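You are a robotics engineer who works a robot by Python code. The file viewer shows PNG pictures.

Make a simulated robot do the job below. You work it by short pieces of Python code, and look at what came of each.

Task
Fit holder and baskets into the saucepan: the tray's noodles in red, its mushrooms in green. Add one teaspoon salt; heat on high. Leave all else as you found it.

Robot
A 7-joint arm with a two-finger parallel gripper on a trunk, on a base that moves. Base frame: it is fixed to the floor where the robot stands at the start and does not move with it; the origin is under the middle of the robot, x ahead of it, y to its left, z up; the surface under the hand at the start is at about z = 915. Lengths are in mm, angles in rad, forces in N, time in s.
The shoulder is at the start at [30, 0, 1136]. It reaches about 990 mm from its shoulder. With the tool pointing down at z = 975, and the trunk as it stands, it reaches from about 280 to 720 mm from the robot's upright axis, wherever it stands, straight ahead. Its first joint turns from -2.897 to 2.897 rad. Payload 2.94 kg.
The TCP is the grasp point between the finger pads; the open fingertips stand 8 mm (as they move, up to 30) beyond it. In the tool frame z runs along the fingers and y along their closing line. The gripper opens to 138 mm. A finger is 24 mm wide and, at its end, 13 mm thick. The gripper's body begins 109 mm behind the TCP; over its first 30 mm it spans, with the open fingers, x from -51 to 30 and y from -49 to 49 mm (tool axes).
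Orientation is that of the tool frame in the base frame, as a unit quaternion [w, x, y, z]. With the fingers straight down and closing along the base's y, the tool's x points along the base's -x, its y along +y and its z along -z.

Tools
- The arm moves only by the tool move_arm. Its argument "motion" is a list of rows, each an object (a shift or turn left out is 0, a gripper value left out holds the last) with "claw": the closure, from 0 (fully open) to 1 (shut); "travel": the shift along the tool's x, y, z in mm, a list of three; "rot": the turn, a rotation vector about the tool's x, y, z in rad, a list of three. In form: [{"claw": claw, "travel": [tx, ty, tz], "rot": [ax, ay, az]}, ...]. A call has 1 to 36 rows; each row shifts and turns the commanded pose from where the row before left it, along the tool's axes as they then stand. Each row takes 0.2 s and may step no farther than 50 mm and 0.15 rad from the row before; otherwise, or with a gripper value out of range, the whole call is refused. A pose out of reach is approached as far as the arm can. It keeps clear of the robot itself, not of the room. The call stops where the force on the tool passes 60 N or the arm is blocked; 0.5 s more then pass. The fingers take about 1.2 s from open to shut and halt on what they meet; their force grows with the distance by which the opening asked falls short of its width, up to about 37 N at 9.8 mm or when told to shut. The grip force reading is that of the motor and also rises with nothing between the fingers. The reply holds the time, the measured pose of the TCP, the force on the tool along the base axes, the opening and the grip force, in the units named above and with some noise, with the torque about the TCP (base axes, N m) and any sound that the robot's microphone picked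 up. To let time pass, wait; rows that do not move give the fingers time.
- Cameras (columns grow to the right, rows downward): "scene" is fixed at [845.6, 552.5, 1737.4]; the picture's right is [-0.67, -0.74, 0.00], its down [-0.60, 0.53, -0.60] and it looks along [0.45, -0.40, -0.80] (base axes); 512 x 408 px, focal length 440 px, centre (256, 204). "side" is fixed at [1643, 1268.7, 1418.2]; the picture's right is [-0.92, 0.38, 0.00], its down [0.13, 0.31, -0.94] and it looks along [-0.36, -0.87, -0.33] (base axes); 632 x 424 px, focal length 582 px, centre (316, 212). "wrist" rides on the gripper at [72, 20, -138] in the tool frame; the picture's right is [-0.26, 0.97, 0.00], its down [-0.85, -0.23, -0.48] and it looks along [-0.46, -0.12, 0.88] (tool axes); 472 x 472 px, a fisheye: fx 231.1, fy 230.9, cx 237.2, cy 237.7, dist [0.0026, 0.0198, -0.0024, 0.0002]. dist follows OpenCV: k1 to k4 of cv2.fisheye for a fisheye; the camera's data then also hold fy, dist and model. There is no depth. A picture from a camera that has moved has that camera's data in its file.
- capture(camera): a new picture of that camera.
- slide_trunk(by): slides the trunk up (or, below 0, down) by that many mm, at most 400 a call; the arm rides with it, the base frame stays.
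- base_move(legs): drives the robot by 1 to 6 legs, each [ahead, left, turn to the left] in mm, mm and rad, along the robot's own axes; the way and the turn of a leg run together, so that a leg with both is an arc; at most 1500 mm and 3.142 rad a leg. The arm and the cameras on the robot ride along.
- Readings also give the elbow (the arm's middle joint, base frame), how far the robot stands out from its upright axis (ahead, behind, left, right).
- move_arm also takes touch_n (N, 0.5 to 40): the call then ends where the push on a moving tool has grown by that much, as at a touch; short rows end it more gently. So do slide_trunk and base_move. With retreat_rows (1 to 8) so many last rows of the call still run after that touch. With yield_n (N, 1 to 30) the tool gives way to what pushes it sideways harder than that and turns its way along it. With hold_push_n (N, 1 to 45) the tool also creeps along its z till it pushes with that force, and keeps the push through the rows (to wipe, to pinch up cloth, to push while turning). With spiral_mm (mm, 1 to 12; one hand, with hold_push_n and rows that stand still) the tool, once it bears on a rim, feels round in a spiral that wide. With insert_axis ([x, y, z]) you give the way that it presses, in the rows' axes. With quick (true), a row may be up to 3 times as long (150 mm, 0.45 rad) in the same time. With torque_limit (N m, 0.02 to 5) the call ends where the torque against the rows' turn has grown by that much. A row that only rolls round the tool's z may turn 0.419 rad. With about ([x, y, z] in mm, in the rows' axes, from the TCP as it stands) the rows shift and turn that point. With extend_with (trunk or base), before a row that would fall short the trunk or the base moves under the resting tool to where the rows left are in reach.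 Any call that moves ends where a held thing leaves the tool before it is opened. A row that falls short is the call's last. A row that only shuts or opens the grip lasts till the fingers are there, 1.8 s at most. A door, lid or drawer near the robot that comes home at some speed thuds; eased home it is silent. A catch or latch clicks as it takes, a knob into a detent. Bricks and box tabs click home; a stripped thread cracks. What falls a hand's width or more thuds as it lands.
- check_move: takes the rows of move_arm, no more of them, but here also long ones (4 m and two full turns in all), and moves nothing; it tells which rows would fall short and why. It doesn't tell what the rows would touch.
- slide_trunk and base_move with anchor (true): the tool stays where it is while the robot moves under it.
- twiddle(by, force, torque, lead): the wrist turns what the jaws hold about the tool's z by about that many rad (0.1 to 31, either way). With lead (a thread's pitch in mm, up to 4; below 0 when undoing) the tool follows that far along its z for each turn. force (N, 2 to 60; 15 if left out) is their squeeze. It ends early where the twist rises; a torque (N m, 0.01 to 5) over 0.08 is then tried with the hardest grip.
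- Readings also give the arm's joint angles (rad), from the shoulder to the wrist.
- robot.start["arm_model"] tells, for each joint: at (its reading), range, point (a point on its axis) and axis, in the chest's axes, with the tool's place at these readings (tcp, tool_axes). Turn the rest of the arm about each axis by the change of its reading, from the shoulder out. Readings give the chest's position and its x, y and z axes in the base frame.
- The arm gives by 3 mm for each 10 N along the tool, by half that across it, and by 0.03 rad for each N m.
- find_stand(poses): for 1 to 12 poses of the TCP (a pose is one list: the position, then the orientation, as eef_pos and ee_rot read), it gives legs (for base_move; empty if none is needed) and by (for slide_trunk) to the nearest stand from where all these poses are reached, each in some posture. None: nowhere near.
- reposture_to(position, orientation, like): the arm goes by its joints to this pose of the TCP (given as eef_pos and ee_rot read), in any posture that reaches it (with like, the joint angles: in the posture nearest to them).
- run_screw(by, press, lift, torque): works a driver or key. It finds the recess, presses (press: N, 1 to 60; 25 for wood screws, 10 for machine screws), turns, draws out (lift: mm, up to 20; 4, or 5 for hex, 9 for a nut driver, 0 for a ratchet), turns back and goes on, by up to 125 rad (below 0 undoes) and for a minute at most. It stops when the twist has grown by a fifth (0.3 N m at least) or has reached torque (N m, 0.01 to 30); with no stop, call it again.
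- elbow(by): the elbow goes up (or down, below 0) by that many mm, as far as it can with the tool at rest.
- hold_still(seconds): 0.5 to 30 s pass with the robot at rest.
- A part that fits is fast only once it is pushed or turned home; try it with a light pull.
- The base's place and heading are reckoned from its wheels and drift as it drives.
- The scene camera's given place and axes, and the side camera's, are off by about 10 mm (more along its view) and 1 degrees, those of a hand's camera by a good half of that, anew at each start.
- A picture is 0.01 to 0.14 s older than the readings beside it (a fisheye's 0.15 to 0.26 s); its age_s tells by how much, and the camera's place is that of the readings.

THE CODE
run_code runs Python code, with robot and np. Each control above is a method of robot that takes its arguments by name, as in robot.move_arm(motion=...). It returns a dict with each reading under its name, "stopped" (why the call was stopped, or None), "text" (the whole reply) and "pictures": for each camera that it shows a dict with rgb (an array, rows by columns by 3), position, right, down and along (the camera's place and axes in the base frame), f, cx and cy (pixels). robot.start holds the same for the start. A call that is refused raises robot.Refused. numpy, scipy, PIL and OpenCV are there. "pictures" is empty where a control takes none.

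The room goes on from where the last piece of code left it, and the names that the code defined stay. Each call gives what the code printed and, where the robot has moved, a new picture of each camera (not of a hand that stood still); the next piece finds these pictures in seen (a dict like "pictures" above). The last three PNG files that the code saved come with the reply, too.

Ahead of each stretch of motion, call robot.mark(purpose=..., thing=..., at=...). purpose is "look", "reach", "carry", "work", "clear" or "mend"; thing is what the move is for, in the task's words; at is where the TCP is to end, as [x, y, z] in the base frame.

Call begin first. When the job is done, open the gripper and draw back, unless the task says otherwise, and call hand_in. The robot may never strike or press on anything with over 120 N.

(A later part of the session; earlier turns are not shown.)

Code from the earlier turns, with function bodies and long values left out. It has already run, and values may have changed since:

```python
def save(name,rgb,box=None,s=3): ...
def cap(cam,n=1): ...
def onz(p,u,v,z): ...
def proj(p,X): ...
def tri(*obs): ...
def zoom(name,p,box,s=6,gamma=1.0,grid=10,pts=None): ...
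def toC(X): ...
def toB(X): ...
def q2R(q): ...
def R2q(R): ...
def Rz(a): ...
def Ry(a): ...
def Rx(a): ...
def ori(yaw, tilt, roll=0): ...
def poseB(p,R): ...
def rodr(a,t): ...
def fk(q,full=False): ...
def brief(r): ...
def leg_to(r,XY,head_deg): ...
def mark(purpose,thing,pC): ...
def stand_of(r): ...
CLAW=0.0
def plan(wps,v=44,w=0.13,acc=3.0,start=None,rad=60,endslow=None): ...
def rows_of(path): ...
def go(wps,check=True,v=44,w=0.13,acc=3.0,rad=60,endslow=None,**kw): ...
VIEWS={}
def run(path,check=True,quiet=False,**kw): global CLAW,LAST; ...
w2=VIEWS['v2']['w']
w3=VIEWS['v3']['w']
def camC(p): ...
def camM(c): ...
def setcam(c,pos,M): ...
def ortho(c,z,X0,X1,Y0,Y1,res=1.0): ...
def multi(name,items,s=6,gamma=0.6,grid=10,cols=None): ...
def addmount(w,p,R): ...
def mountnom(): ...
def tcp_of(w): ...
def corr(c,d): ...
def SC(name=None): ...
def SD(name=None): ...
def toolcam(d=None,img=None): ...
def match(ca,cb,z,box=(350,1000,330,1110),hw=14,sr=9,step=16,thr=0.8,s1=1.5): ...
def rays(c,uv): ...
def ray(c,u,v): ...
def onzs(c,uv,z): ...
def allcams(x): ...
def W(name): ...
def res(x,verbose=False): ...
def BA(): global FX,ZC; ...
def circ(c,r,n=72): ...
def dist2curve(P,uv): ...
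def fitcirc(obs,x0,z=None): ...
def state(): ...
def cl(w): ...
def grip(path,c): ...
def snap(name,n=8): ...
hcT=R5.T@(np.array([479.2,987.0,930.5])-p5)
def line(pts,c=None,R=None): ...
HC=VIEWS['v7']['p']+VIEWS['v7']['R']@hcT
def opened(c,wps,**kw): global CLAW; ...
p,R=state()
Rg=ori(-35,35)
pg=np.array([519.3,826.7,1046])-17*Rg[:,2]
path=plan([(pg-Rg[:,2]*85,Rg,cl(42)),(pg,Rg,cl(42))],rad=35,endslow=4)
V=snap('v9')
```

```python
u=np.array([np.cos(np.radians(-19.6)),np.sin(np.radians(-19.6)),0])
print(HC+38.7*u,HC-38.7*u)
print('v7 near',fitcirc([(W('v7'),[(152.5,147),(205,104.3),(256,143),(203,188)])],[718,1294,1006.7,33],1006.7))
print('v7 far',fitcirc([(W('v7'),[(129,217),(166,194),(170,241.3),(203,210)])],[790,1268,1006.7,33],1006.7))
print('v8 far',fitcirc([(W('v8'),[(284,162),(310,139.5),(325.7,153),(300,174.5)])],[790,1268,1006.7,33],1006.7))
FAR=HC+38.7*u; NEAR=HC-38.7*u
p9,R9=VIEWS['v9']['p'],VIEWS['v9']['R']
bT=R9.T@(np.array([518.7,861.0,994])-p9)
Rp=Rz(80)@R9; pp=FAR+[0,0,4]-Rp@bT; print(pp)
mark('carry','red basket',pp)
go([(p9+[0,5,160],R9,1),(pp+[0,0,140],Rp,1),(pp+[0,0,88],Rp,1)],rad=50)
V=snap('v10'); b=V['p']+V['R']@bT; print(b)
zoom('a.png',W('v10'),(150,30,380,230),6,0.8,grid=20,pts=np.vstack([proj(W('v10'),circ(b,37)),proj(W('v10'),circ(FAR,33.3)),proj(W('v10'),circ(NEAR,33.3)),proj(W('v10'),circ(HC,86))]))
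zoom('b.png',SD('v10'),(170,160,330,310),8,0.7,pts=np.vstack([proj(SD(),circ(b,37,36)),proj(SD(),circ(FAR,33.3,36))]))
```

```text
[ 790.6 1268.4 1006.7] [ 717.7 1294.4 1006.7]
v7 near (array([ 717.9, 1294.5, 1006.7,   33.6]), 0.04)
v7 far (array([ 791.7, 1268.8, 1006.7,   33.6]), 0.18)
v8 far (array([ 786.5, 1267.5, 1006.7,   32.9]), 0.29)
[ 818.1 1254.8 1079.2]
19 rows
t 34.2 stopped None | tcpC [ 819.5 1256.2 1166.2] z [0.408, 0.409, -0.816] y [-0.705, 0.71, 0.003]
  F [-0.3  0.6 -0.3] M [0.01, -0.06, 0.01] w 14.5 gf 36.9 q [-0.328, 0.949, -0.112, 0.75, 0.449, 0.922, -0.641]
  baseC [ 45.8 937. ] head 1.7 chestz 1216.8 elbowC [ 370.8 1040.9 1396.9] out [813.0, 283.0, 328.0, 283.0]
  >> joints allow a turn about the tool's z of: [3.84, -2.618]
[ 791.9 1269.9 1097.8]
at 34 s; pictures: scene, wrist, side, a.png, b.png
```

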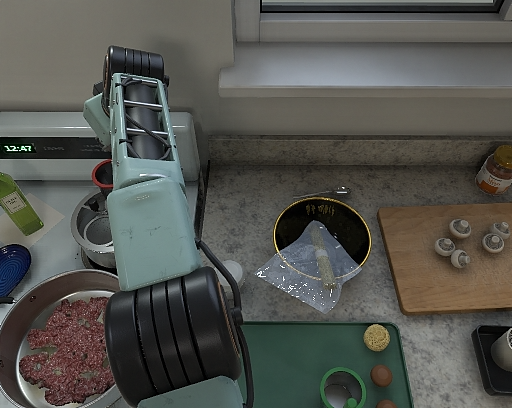

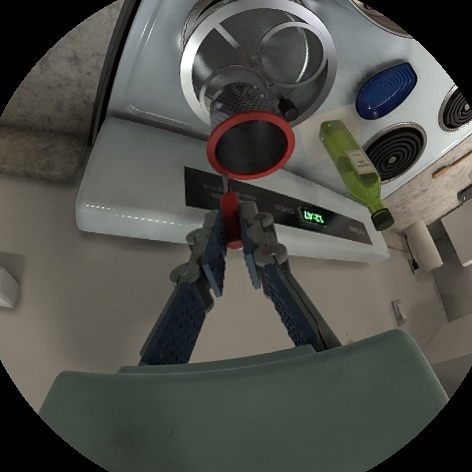

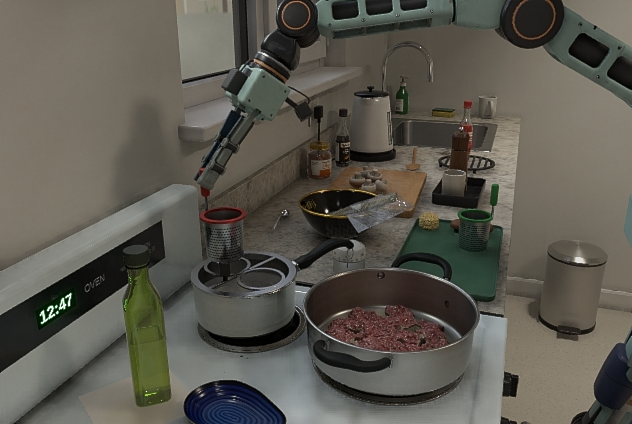

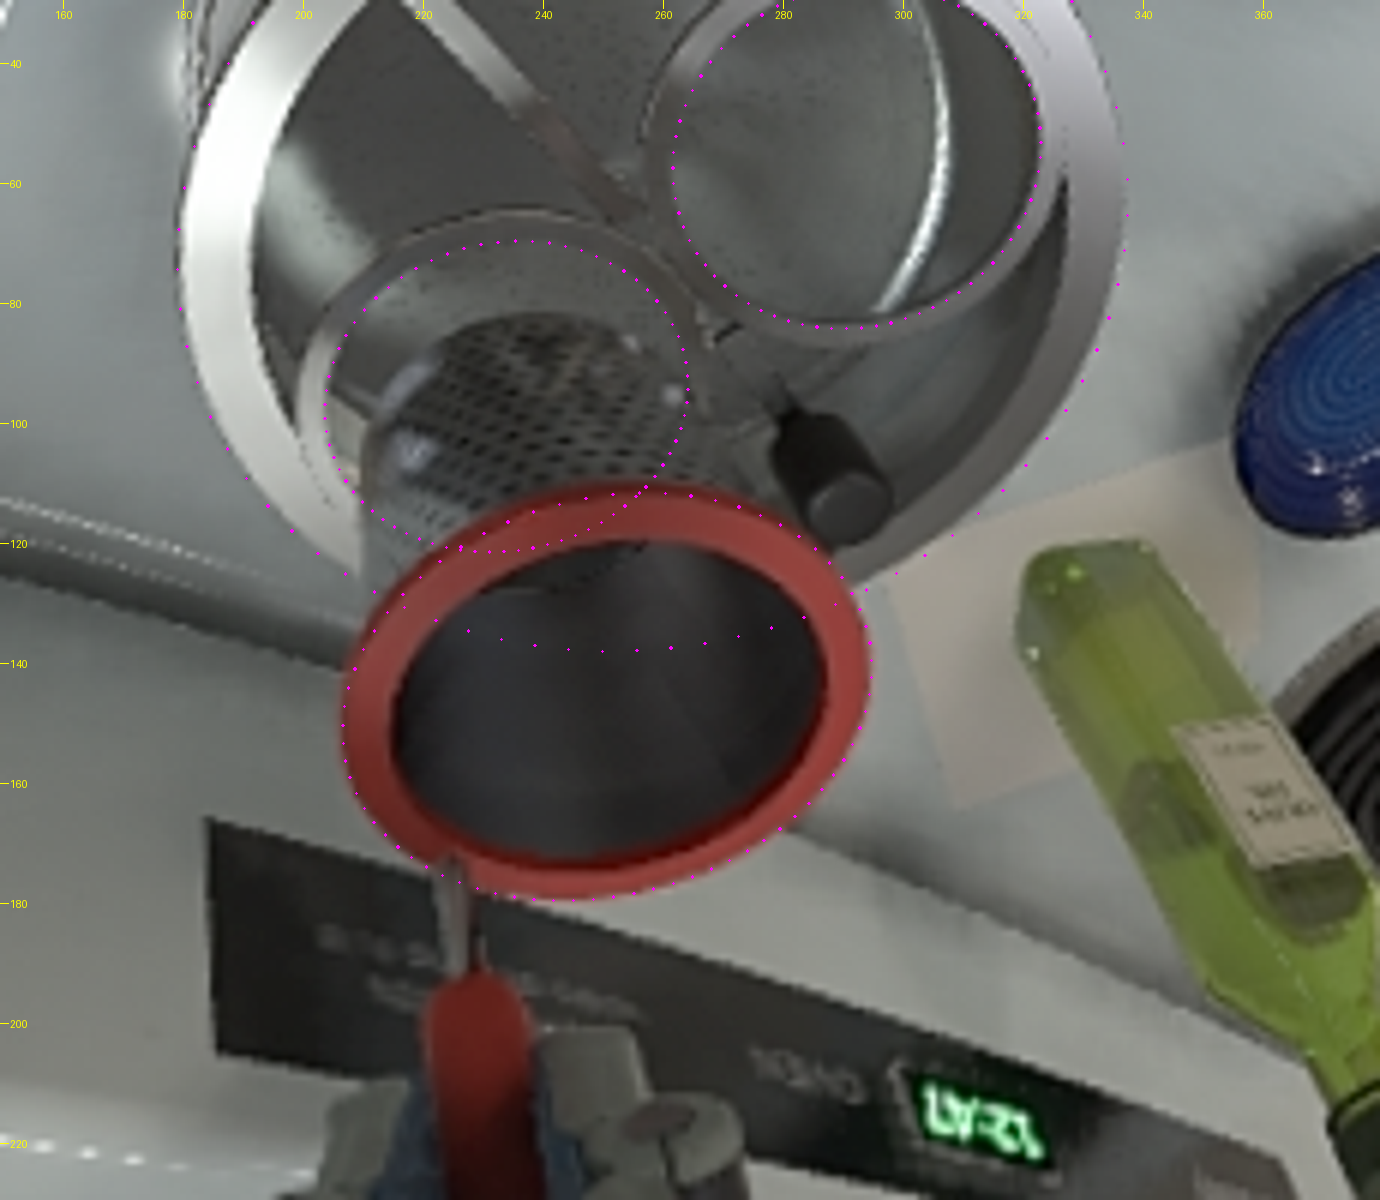

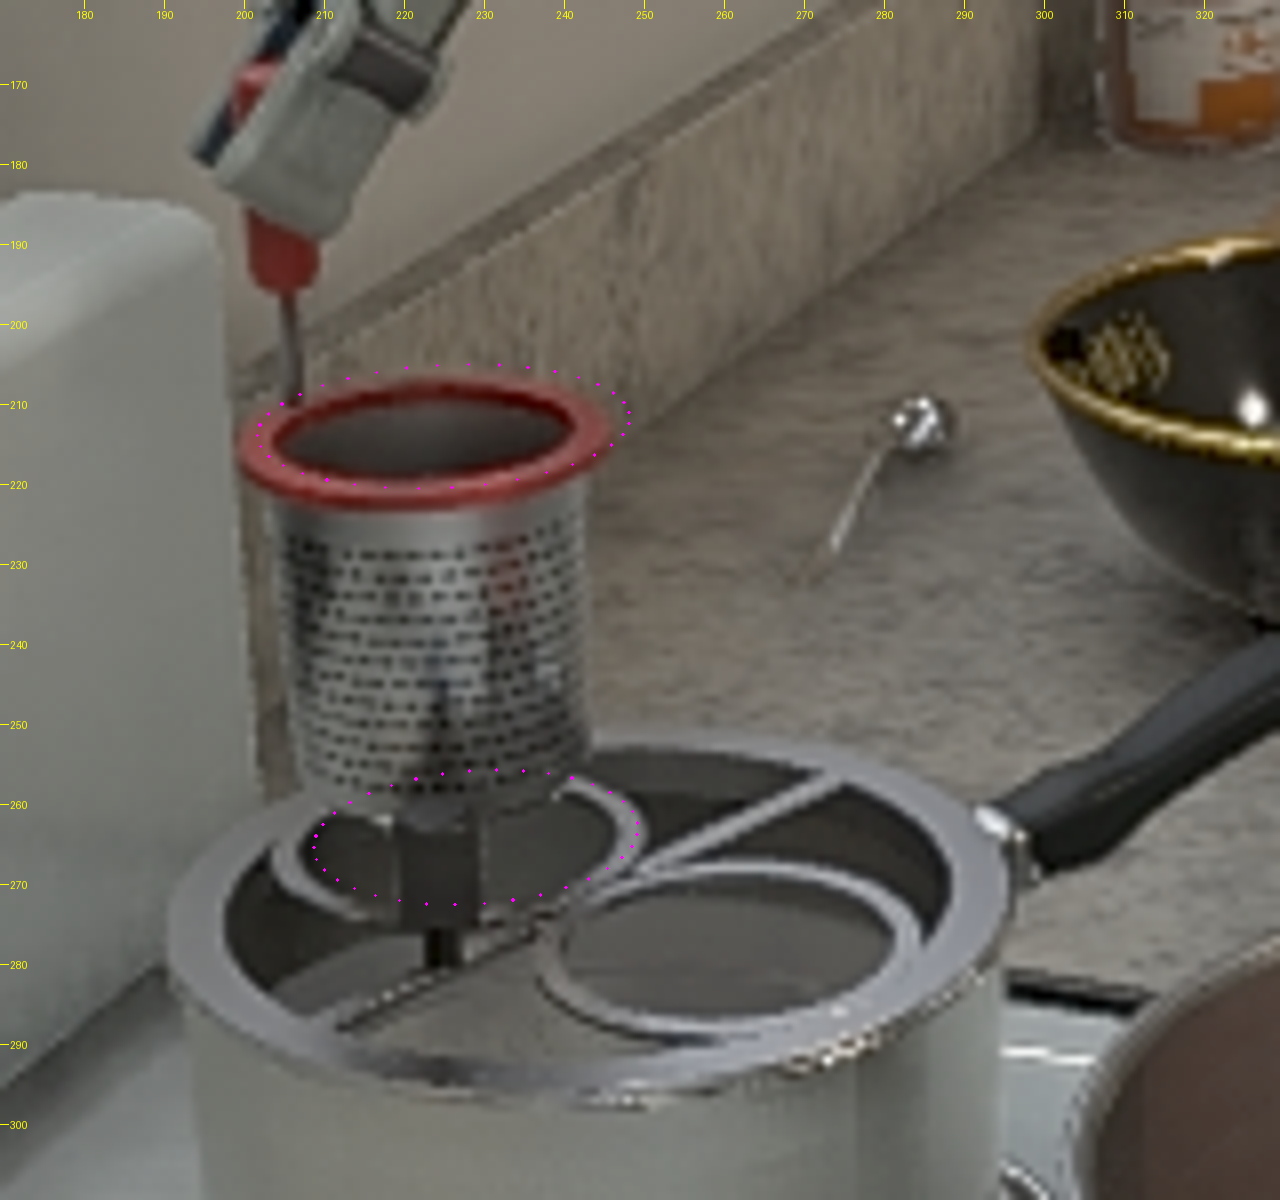

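```python
zs=list(np.arange(5,81,5))+[83,85,86.5,88,89.5,91,92.5,94]
r=run(line([(-1.3,-1.3,-z) for z in zs]),touch_n=3)
V=snap('v11'); b=V['p']+V['R']@bT; print(b)
zoom('a.png',W('v11'),(130,30,400,260),5,0.8,grid=20)
zoom('b.png',SD('v11'),(170,190,330,340),8,0.7)
```

```text
24 rows
t 38.7 stopped stopped in row 20: the force on the tool changed by as much as was asked; the commanded pose now lies on the row's line, as far along as the tool got | tcpC [ 815.8 1254.2 1080.2] z [0.41, 0.407, -0.816] y [-0.703, 0.711, 0.001]
  F [-0.5 -0.2  1. ] M [0.0, 0.0, 0.01] w 14.5 gf 36.9 q [-0.311, 0.986, -0.054, 0.927, 0.473, 0.717, -0.737]
  baseC [ 45.8 937. ] head 1.7 chestz 1216.8 elbowC [ 375.7 1041.6 1387. ] out [810.0, 283.0, 326.0, 283.0]
  >> joints allow a turn about the tool's z of: [4.014, -2.793]
  >> stopped in row 20: the force on the tool changed by as much as was asked; the commanded pose now lies on the row's line, as far along as the tool got
[ 787.8 1267.4 1011.8]
at 39 s; pictures: scene, wrist, side, a.png, b.png
```

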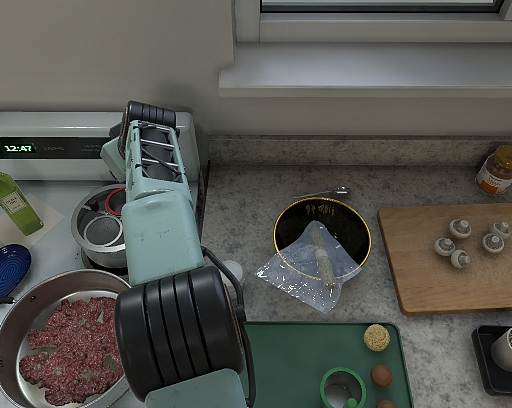

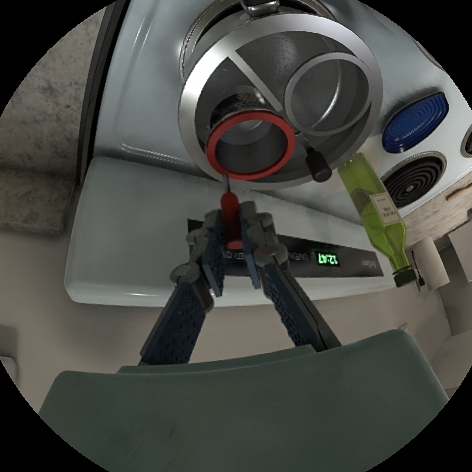

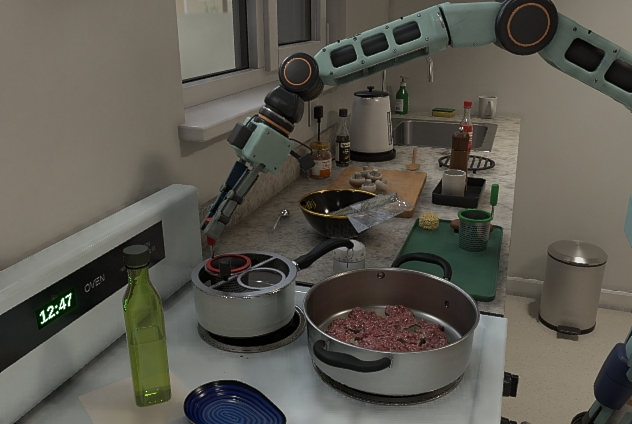

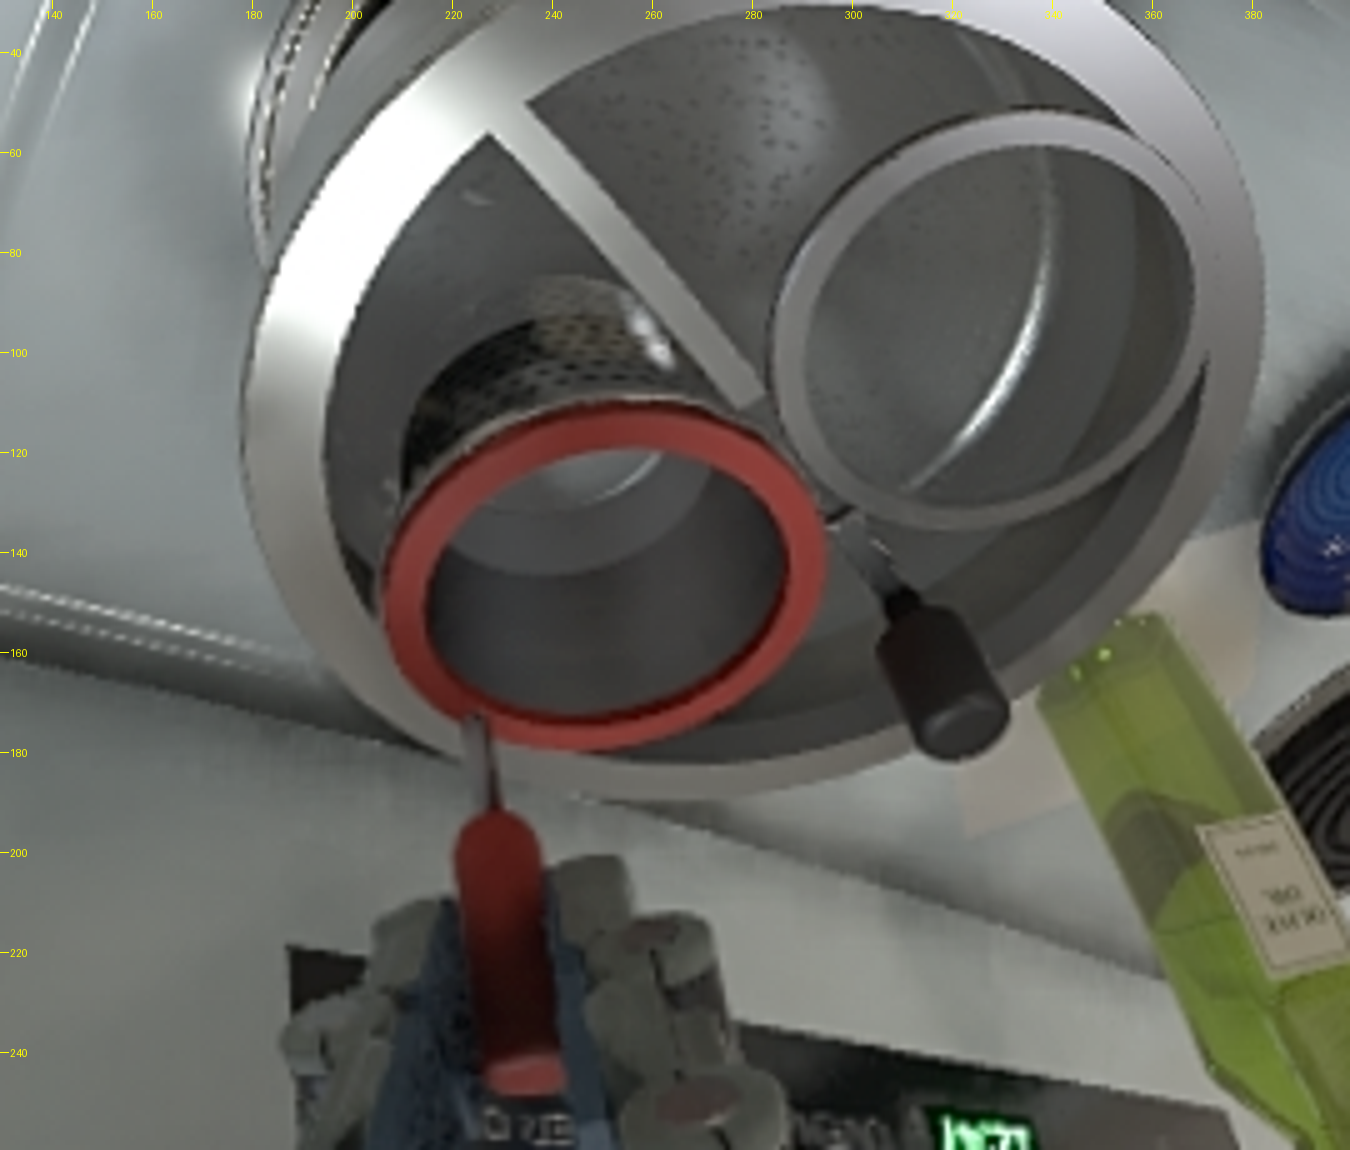

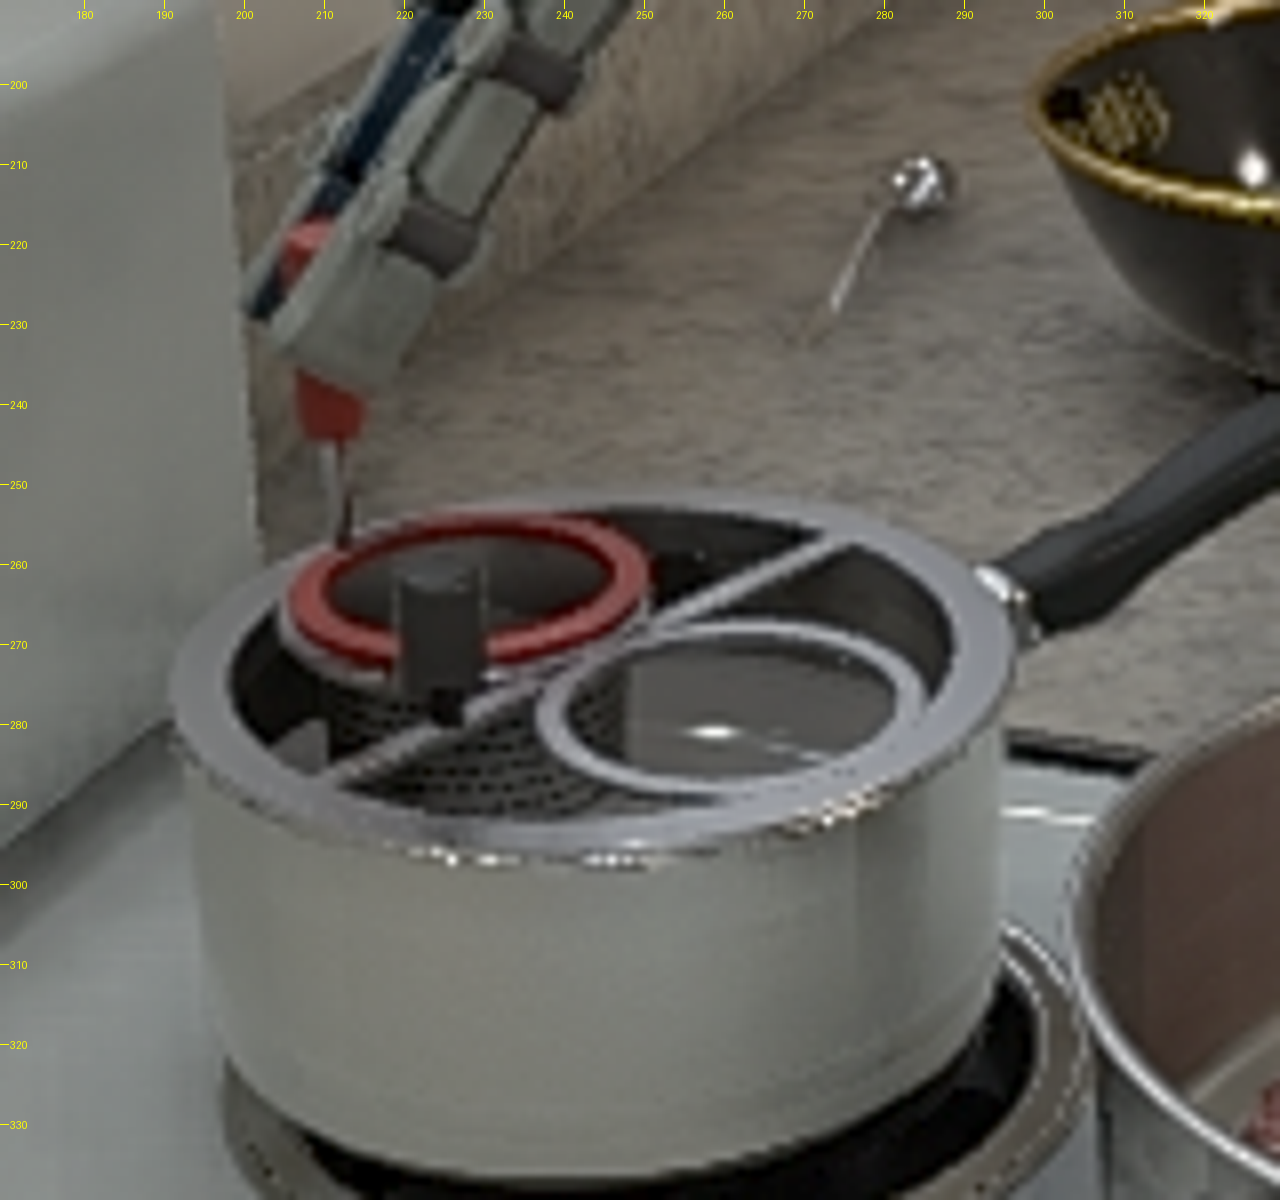

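```python
RED=b.copy()
print('near',fitcirc([(W('v11'),[(290.3,100),(337,58.3),(368.8,88),(323,131.5)])],[718,1294,1006.7,33],1006.7))
p,R=state()
Rg=ori(10,15); pg=np.array([396.0,846.3,1047])-17*Rg[:,2]
mark('reach','green basket',pg)
path=opened(cl(42),[(p+[-35,-35,70],R,None),(pg+[0,0,85],Rg,None),(pg,Rg,None)],rad=40,endslow=4)
run(grip(path,1.0))
V=snap('v12'); zoom('a.png',W('v12'),(60,60,380,330),4,0.8,grid=20,pts=proj(W('v12'),circ([429.2,844.3,994],37)))
```

```text
near (array([ 715.5, 1295. , 1006.7,   34. ]), 0.06)
21 rows
t 44.2 stopped None | tcpC [ 392.9  845.5 1064.3] z [0.251, 0.041, -0.967] y [-0.178, 0.984, -0.004]
  F [-0.2 -0.6 -0.7] M [-0.01, -0.01, -0.02] w 14.5 gf 36.4 q [-0.154, -0.044, -0.574, 2.494, 0.25, 0.476, -0.784]
  baseC [ 45.8 937. ] head 1.7 chestz 1216.6 elbowC [  92.3  922.3 1576.9] out [365.0, 283.0, 283.0, 283.0]
  >> joints allow a turn about the tool's z of: [3.84, -2.269]
at 44 s; pictures: scene, wrist, side, a.png
```

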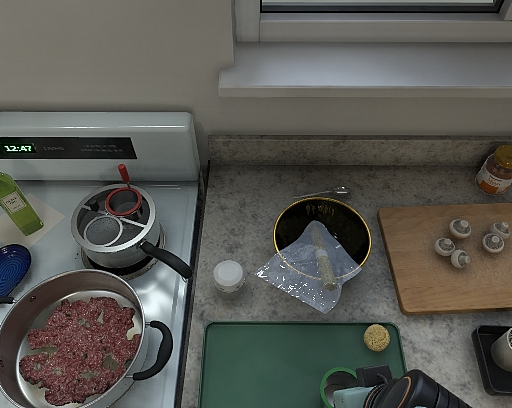

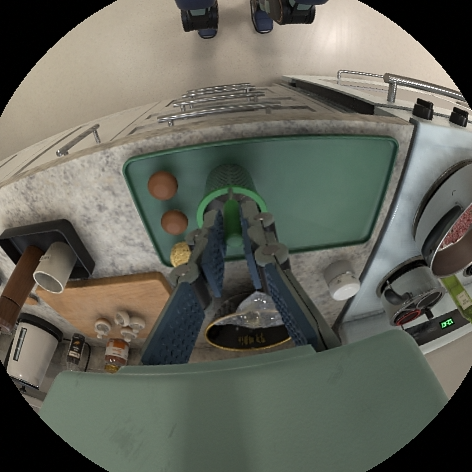

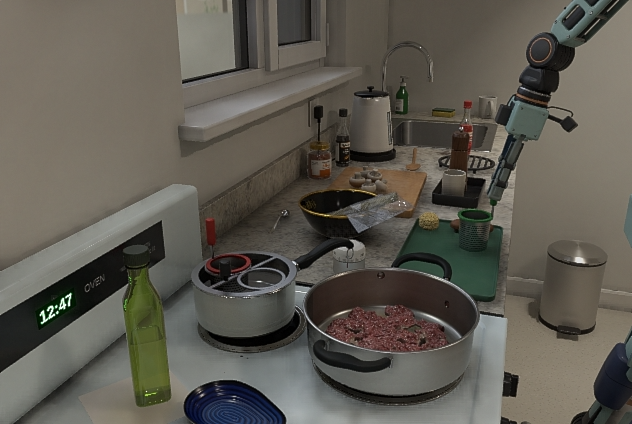

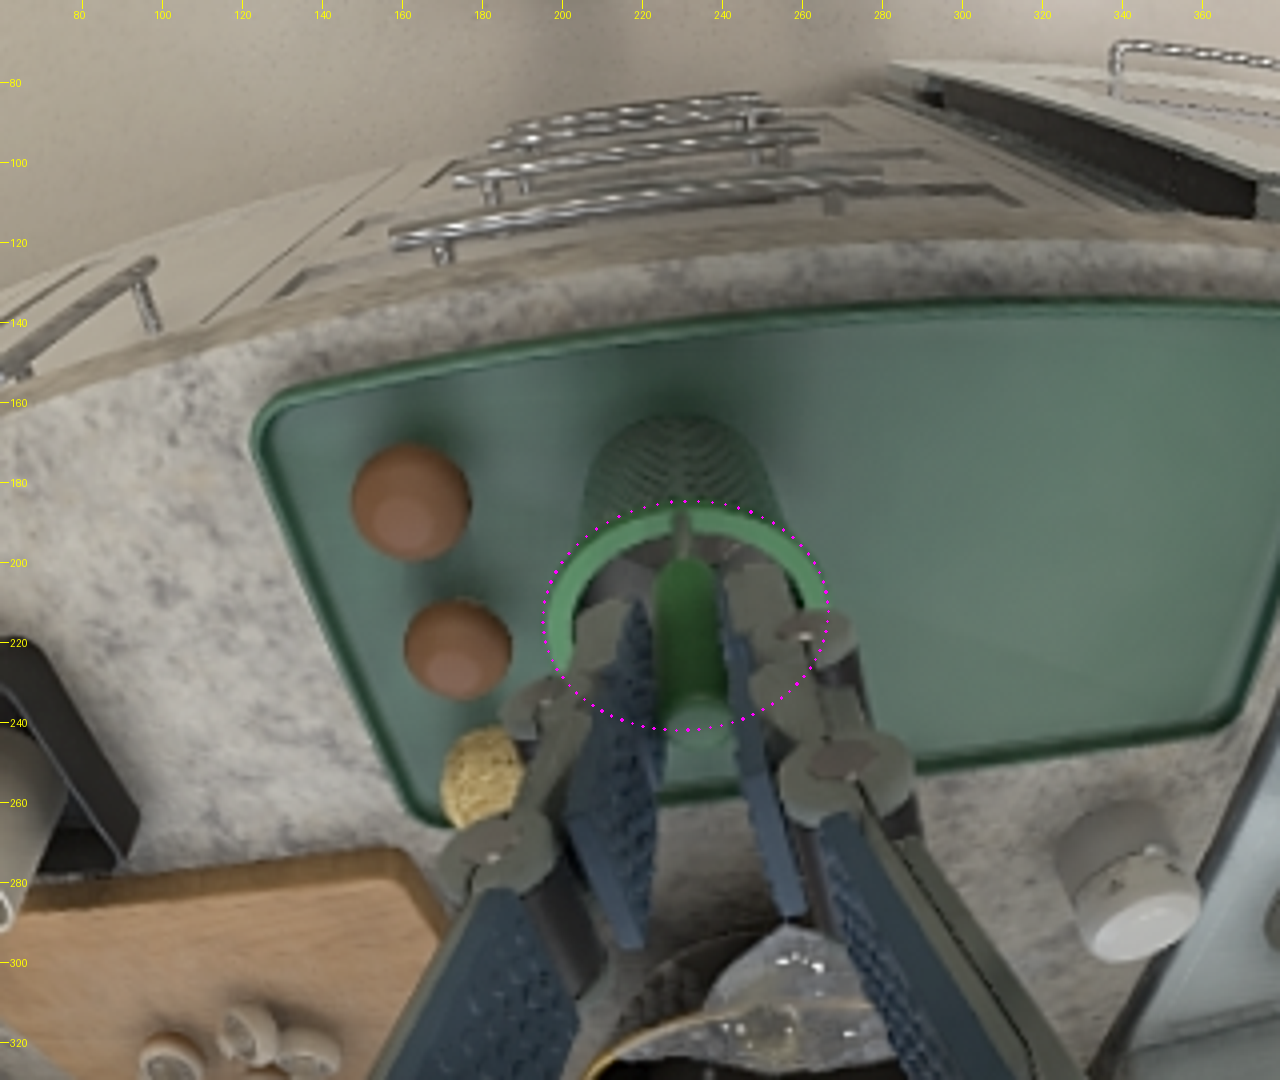

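```python
p,R=VIEWS['v12']['p'],VIEWS['v12']['R']
bT=R.T@(np.array([430.6,844.7,994])-p)
NEAR=np.array([716.0,1294.8,1006.7])
Rp=Rz(25)@R; pp=NEAR+[0,0,5]-Rp@bT; print(pp)
mark('carry','green basket',pp)
go([(p+[5,5,160],R,1),(pp+[0,0,140],Rp,1),(pp+[0,0,86],Rp,1)],rad=50)
V=snap('v13'); b=V['p']+V['R']@bT; print(b)
zoom('a.png',W('v13'),(120,110,340,290),6,0.8,grid=20,pts=np.vstack([proj(W('v13'),circ(b,37)),proj(W('v13'),circ(NEAR,33.3))]))
zoom('b.png',SD('v13'),(170,160,330,310),8,0.7,pts=np.vstack([proj(SD(),circ(b,37,36)),proj(SD(),circ(NEAR,33.3,36))]))
```

```text
[ 681.7 1279.5 1082.4]
19 rows
t 48.5 stopped None | tcpC [ 681.3 1278.9 1170.7] z [0.212, 0.148, -0.966] y [-0.576, 0.818, -0.001]
  F [-0.1  0.  -0.8] M [-0.03, 0.03, -0.02] w 14.5 gf 36.9 q [-0.503, 0.759, -0.059, 0.969, 0.075, 1.155, -0.141]
  baseC [ 45.8 937. ] head 1.7 chestz 1215.7 elbowC [ 312.9 1074.4 1452. ] out [670.0, 283.0, 362.0, 283.0]
  >> joints allow a turn about the tool's z of: [3.491, -3.142]
[ 715.7 1294.7 1099.7]
at 48 s; pictures: scene, wrist, side, a.png, b.png
```

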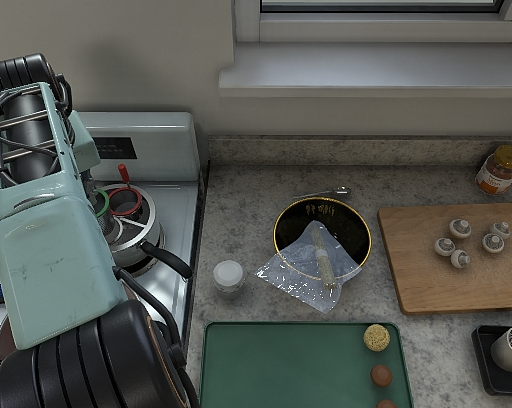

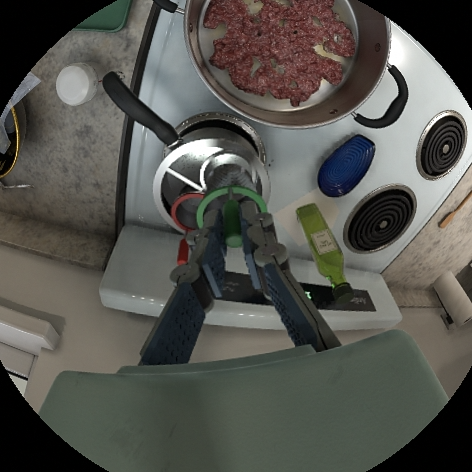

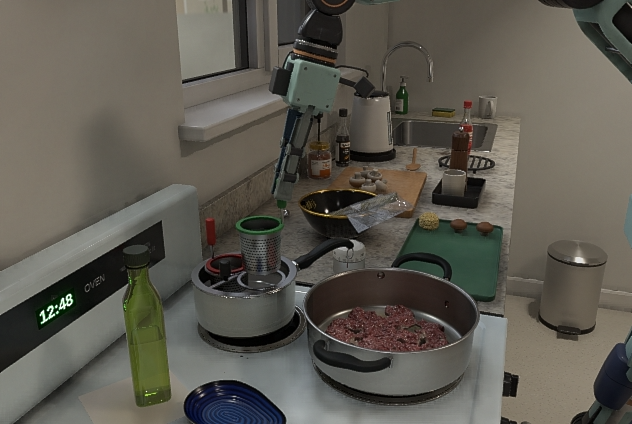

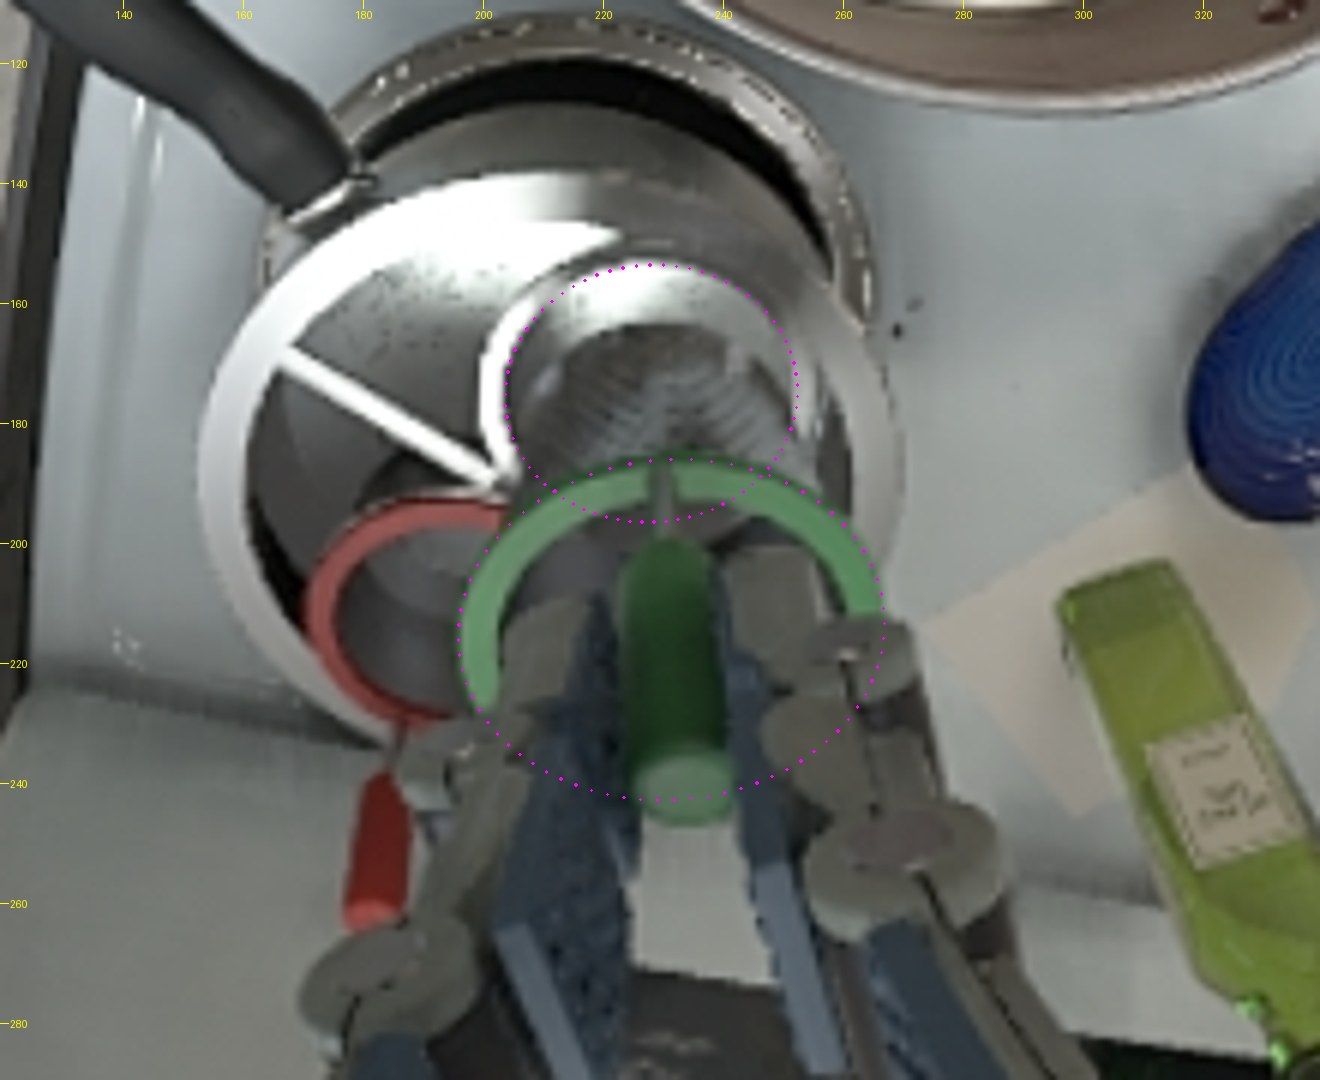

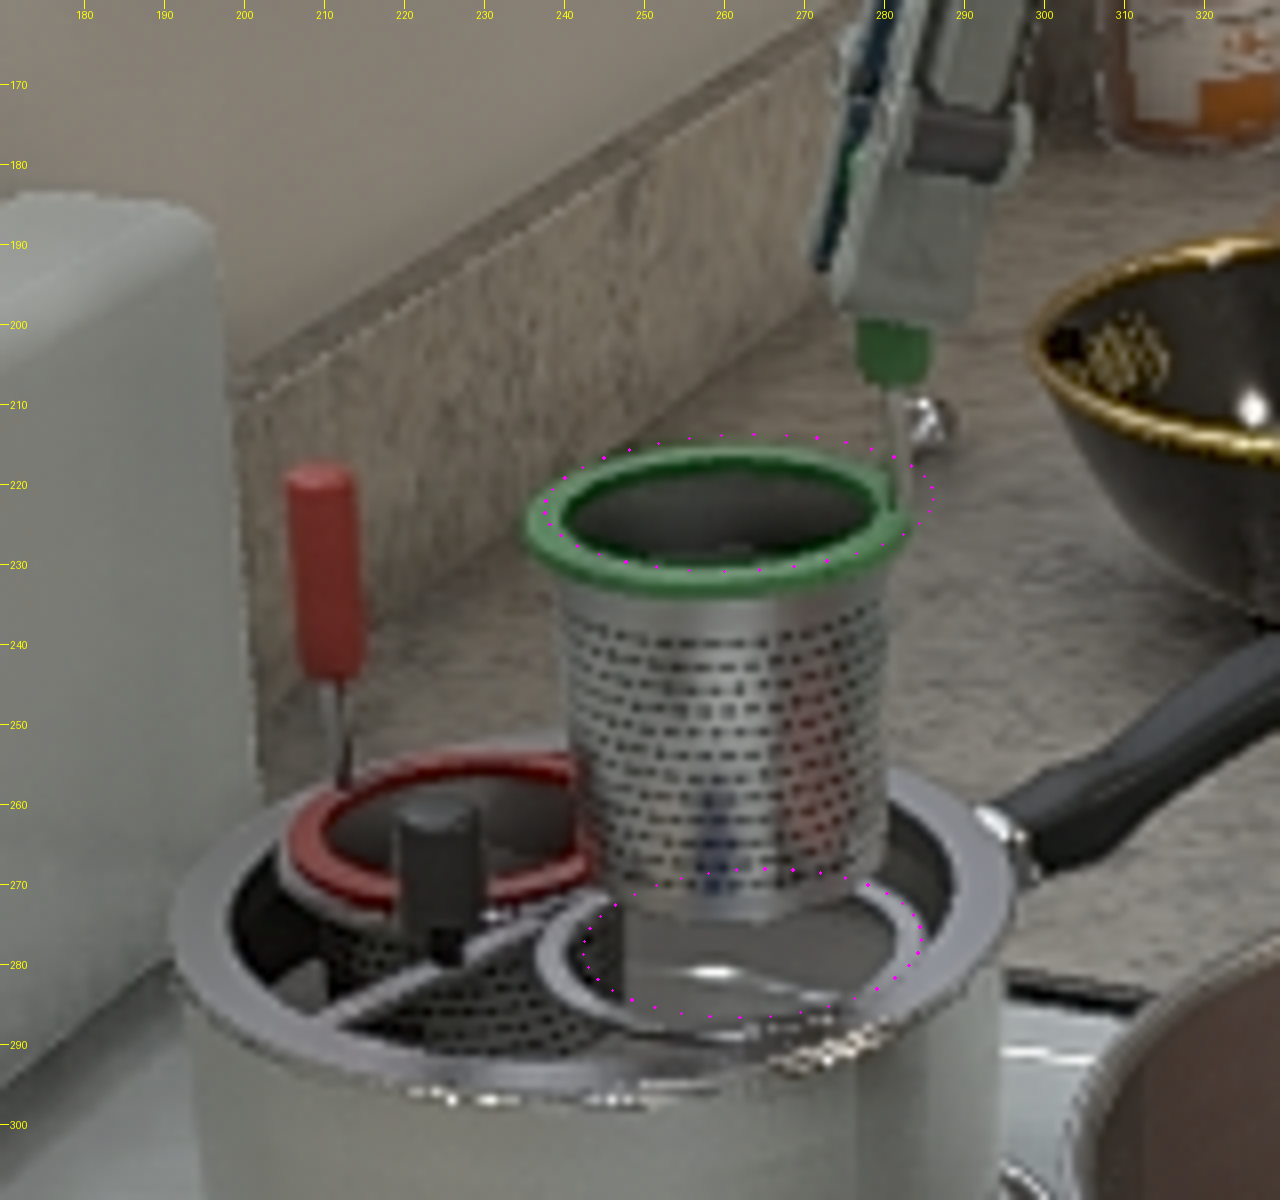

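```python
zs=list(np.arange(5,81,5))+[84,86,87.5,89,90.5,92,93.5,95]
r=run(line([(0.7,0.2,-z) for z in zs]),touch_n=3)
V=snap('v14'); b=V['p']+V['R']@bT; print(b); GRN=b.copy()
zoom('a.png',SD('v14'),(170,190,330,340),6,0.7)
sd14=cap('side',12); sc14=cap('scene',12)
zoom('b.png',sd14,(412,200,502,245),16,0.6,grid=5)
multi('c.png',[(sc14,(355,318,405,408)),(w3,(155,92,205,202)),(w2,(292,145,342,245))],10,0.7,grid=5)
```

```text
24 rows
t 53.5 stopped stopped in row 22: the force on the tool changed by as much as was asked; the commanded pose now lies on the row's line, as far along as the tool got | tcpC [ 682.9 1279.  1080.5] z [0.213, 0.147, -0.966] y [-0.576, 0.818, -0.003]
  F [-0.3 -0.3  0.8] M [-0.02, -0.02, 0.0] w 14.5 gf 37.1 q [-0.497, 0.819, -0.047, 1.117, 0.075, 0.948, -0.152]
  baseC [ 45.8 937. ] head 1.7 chestz 1215.7 elbowC [ 327.3 1079.9 1435.5] out [672.0, 283.0, 362.0, 283.0]
  >> joints allow a turn about the tool's z of: [3.491, -3.316]
  >> stopped in row 22: the force on the tool changed by as much as was asked; the commanded pose now lies on the row's line, as far along as the tool got
[ 717.3 1293.8 1010.5]
at 53 s; pictures: scene, wrist, side, a.png, b.png, c.png
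```

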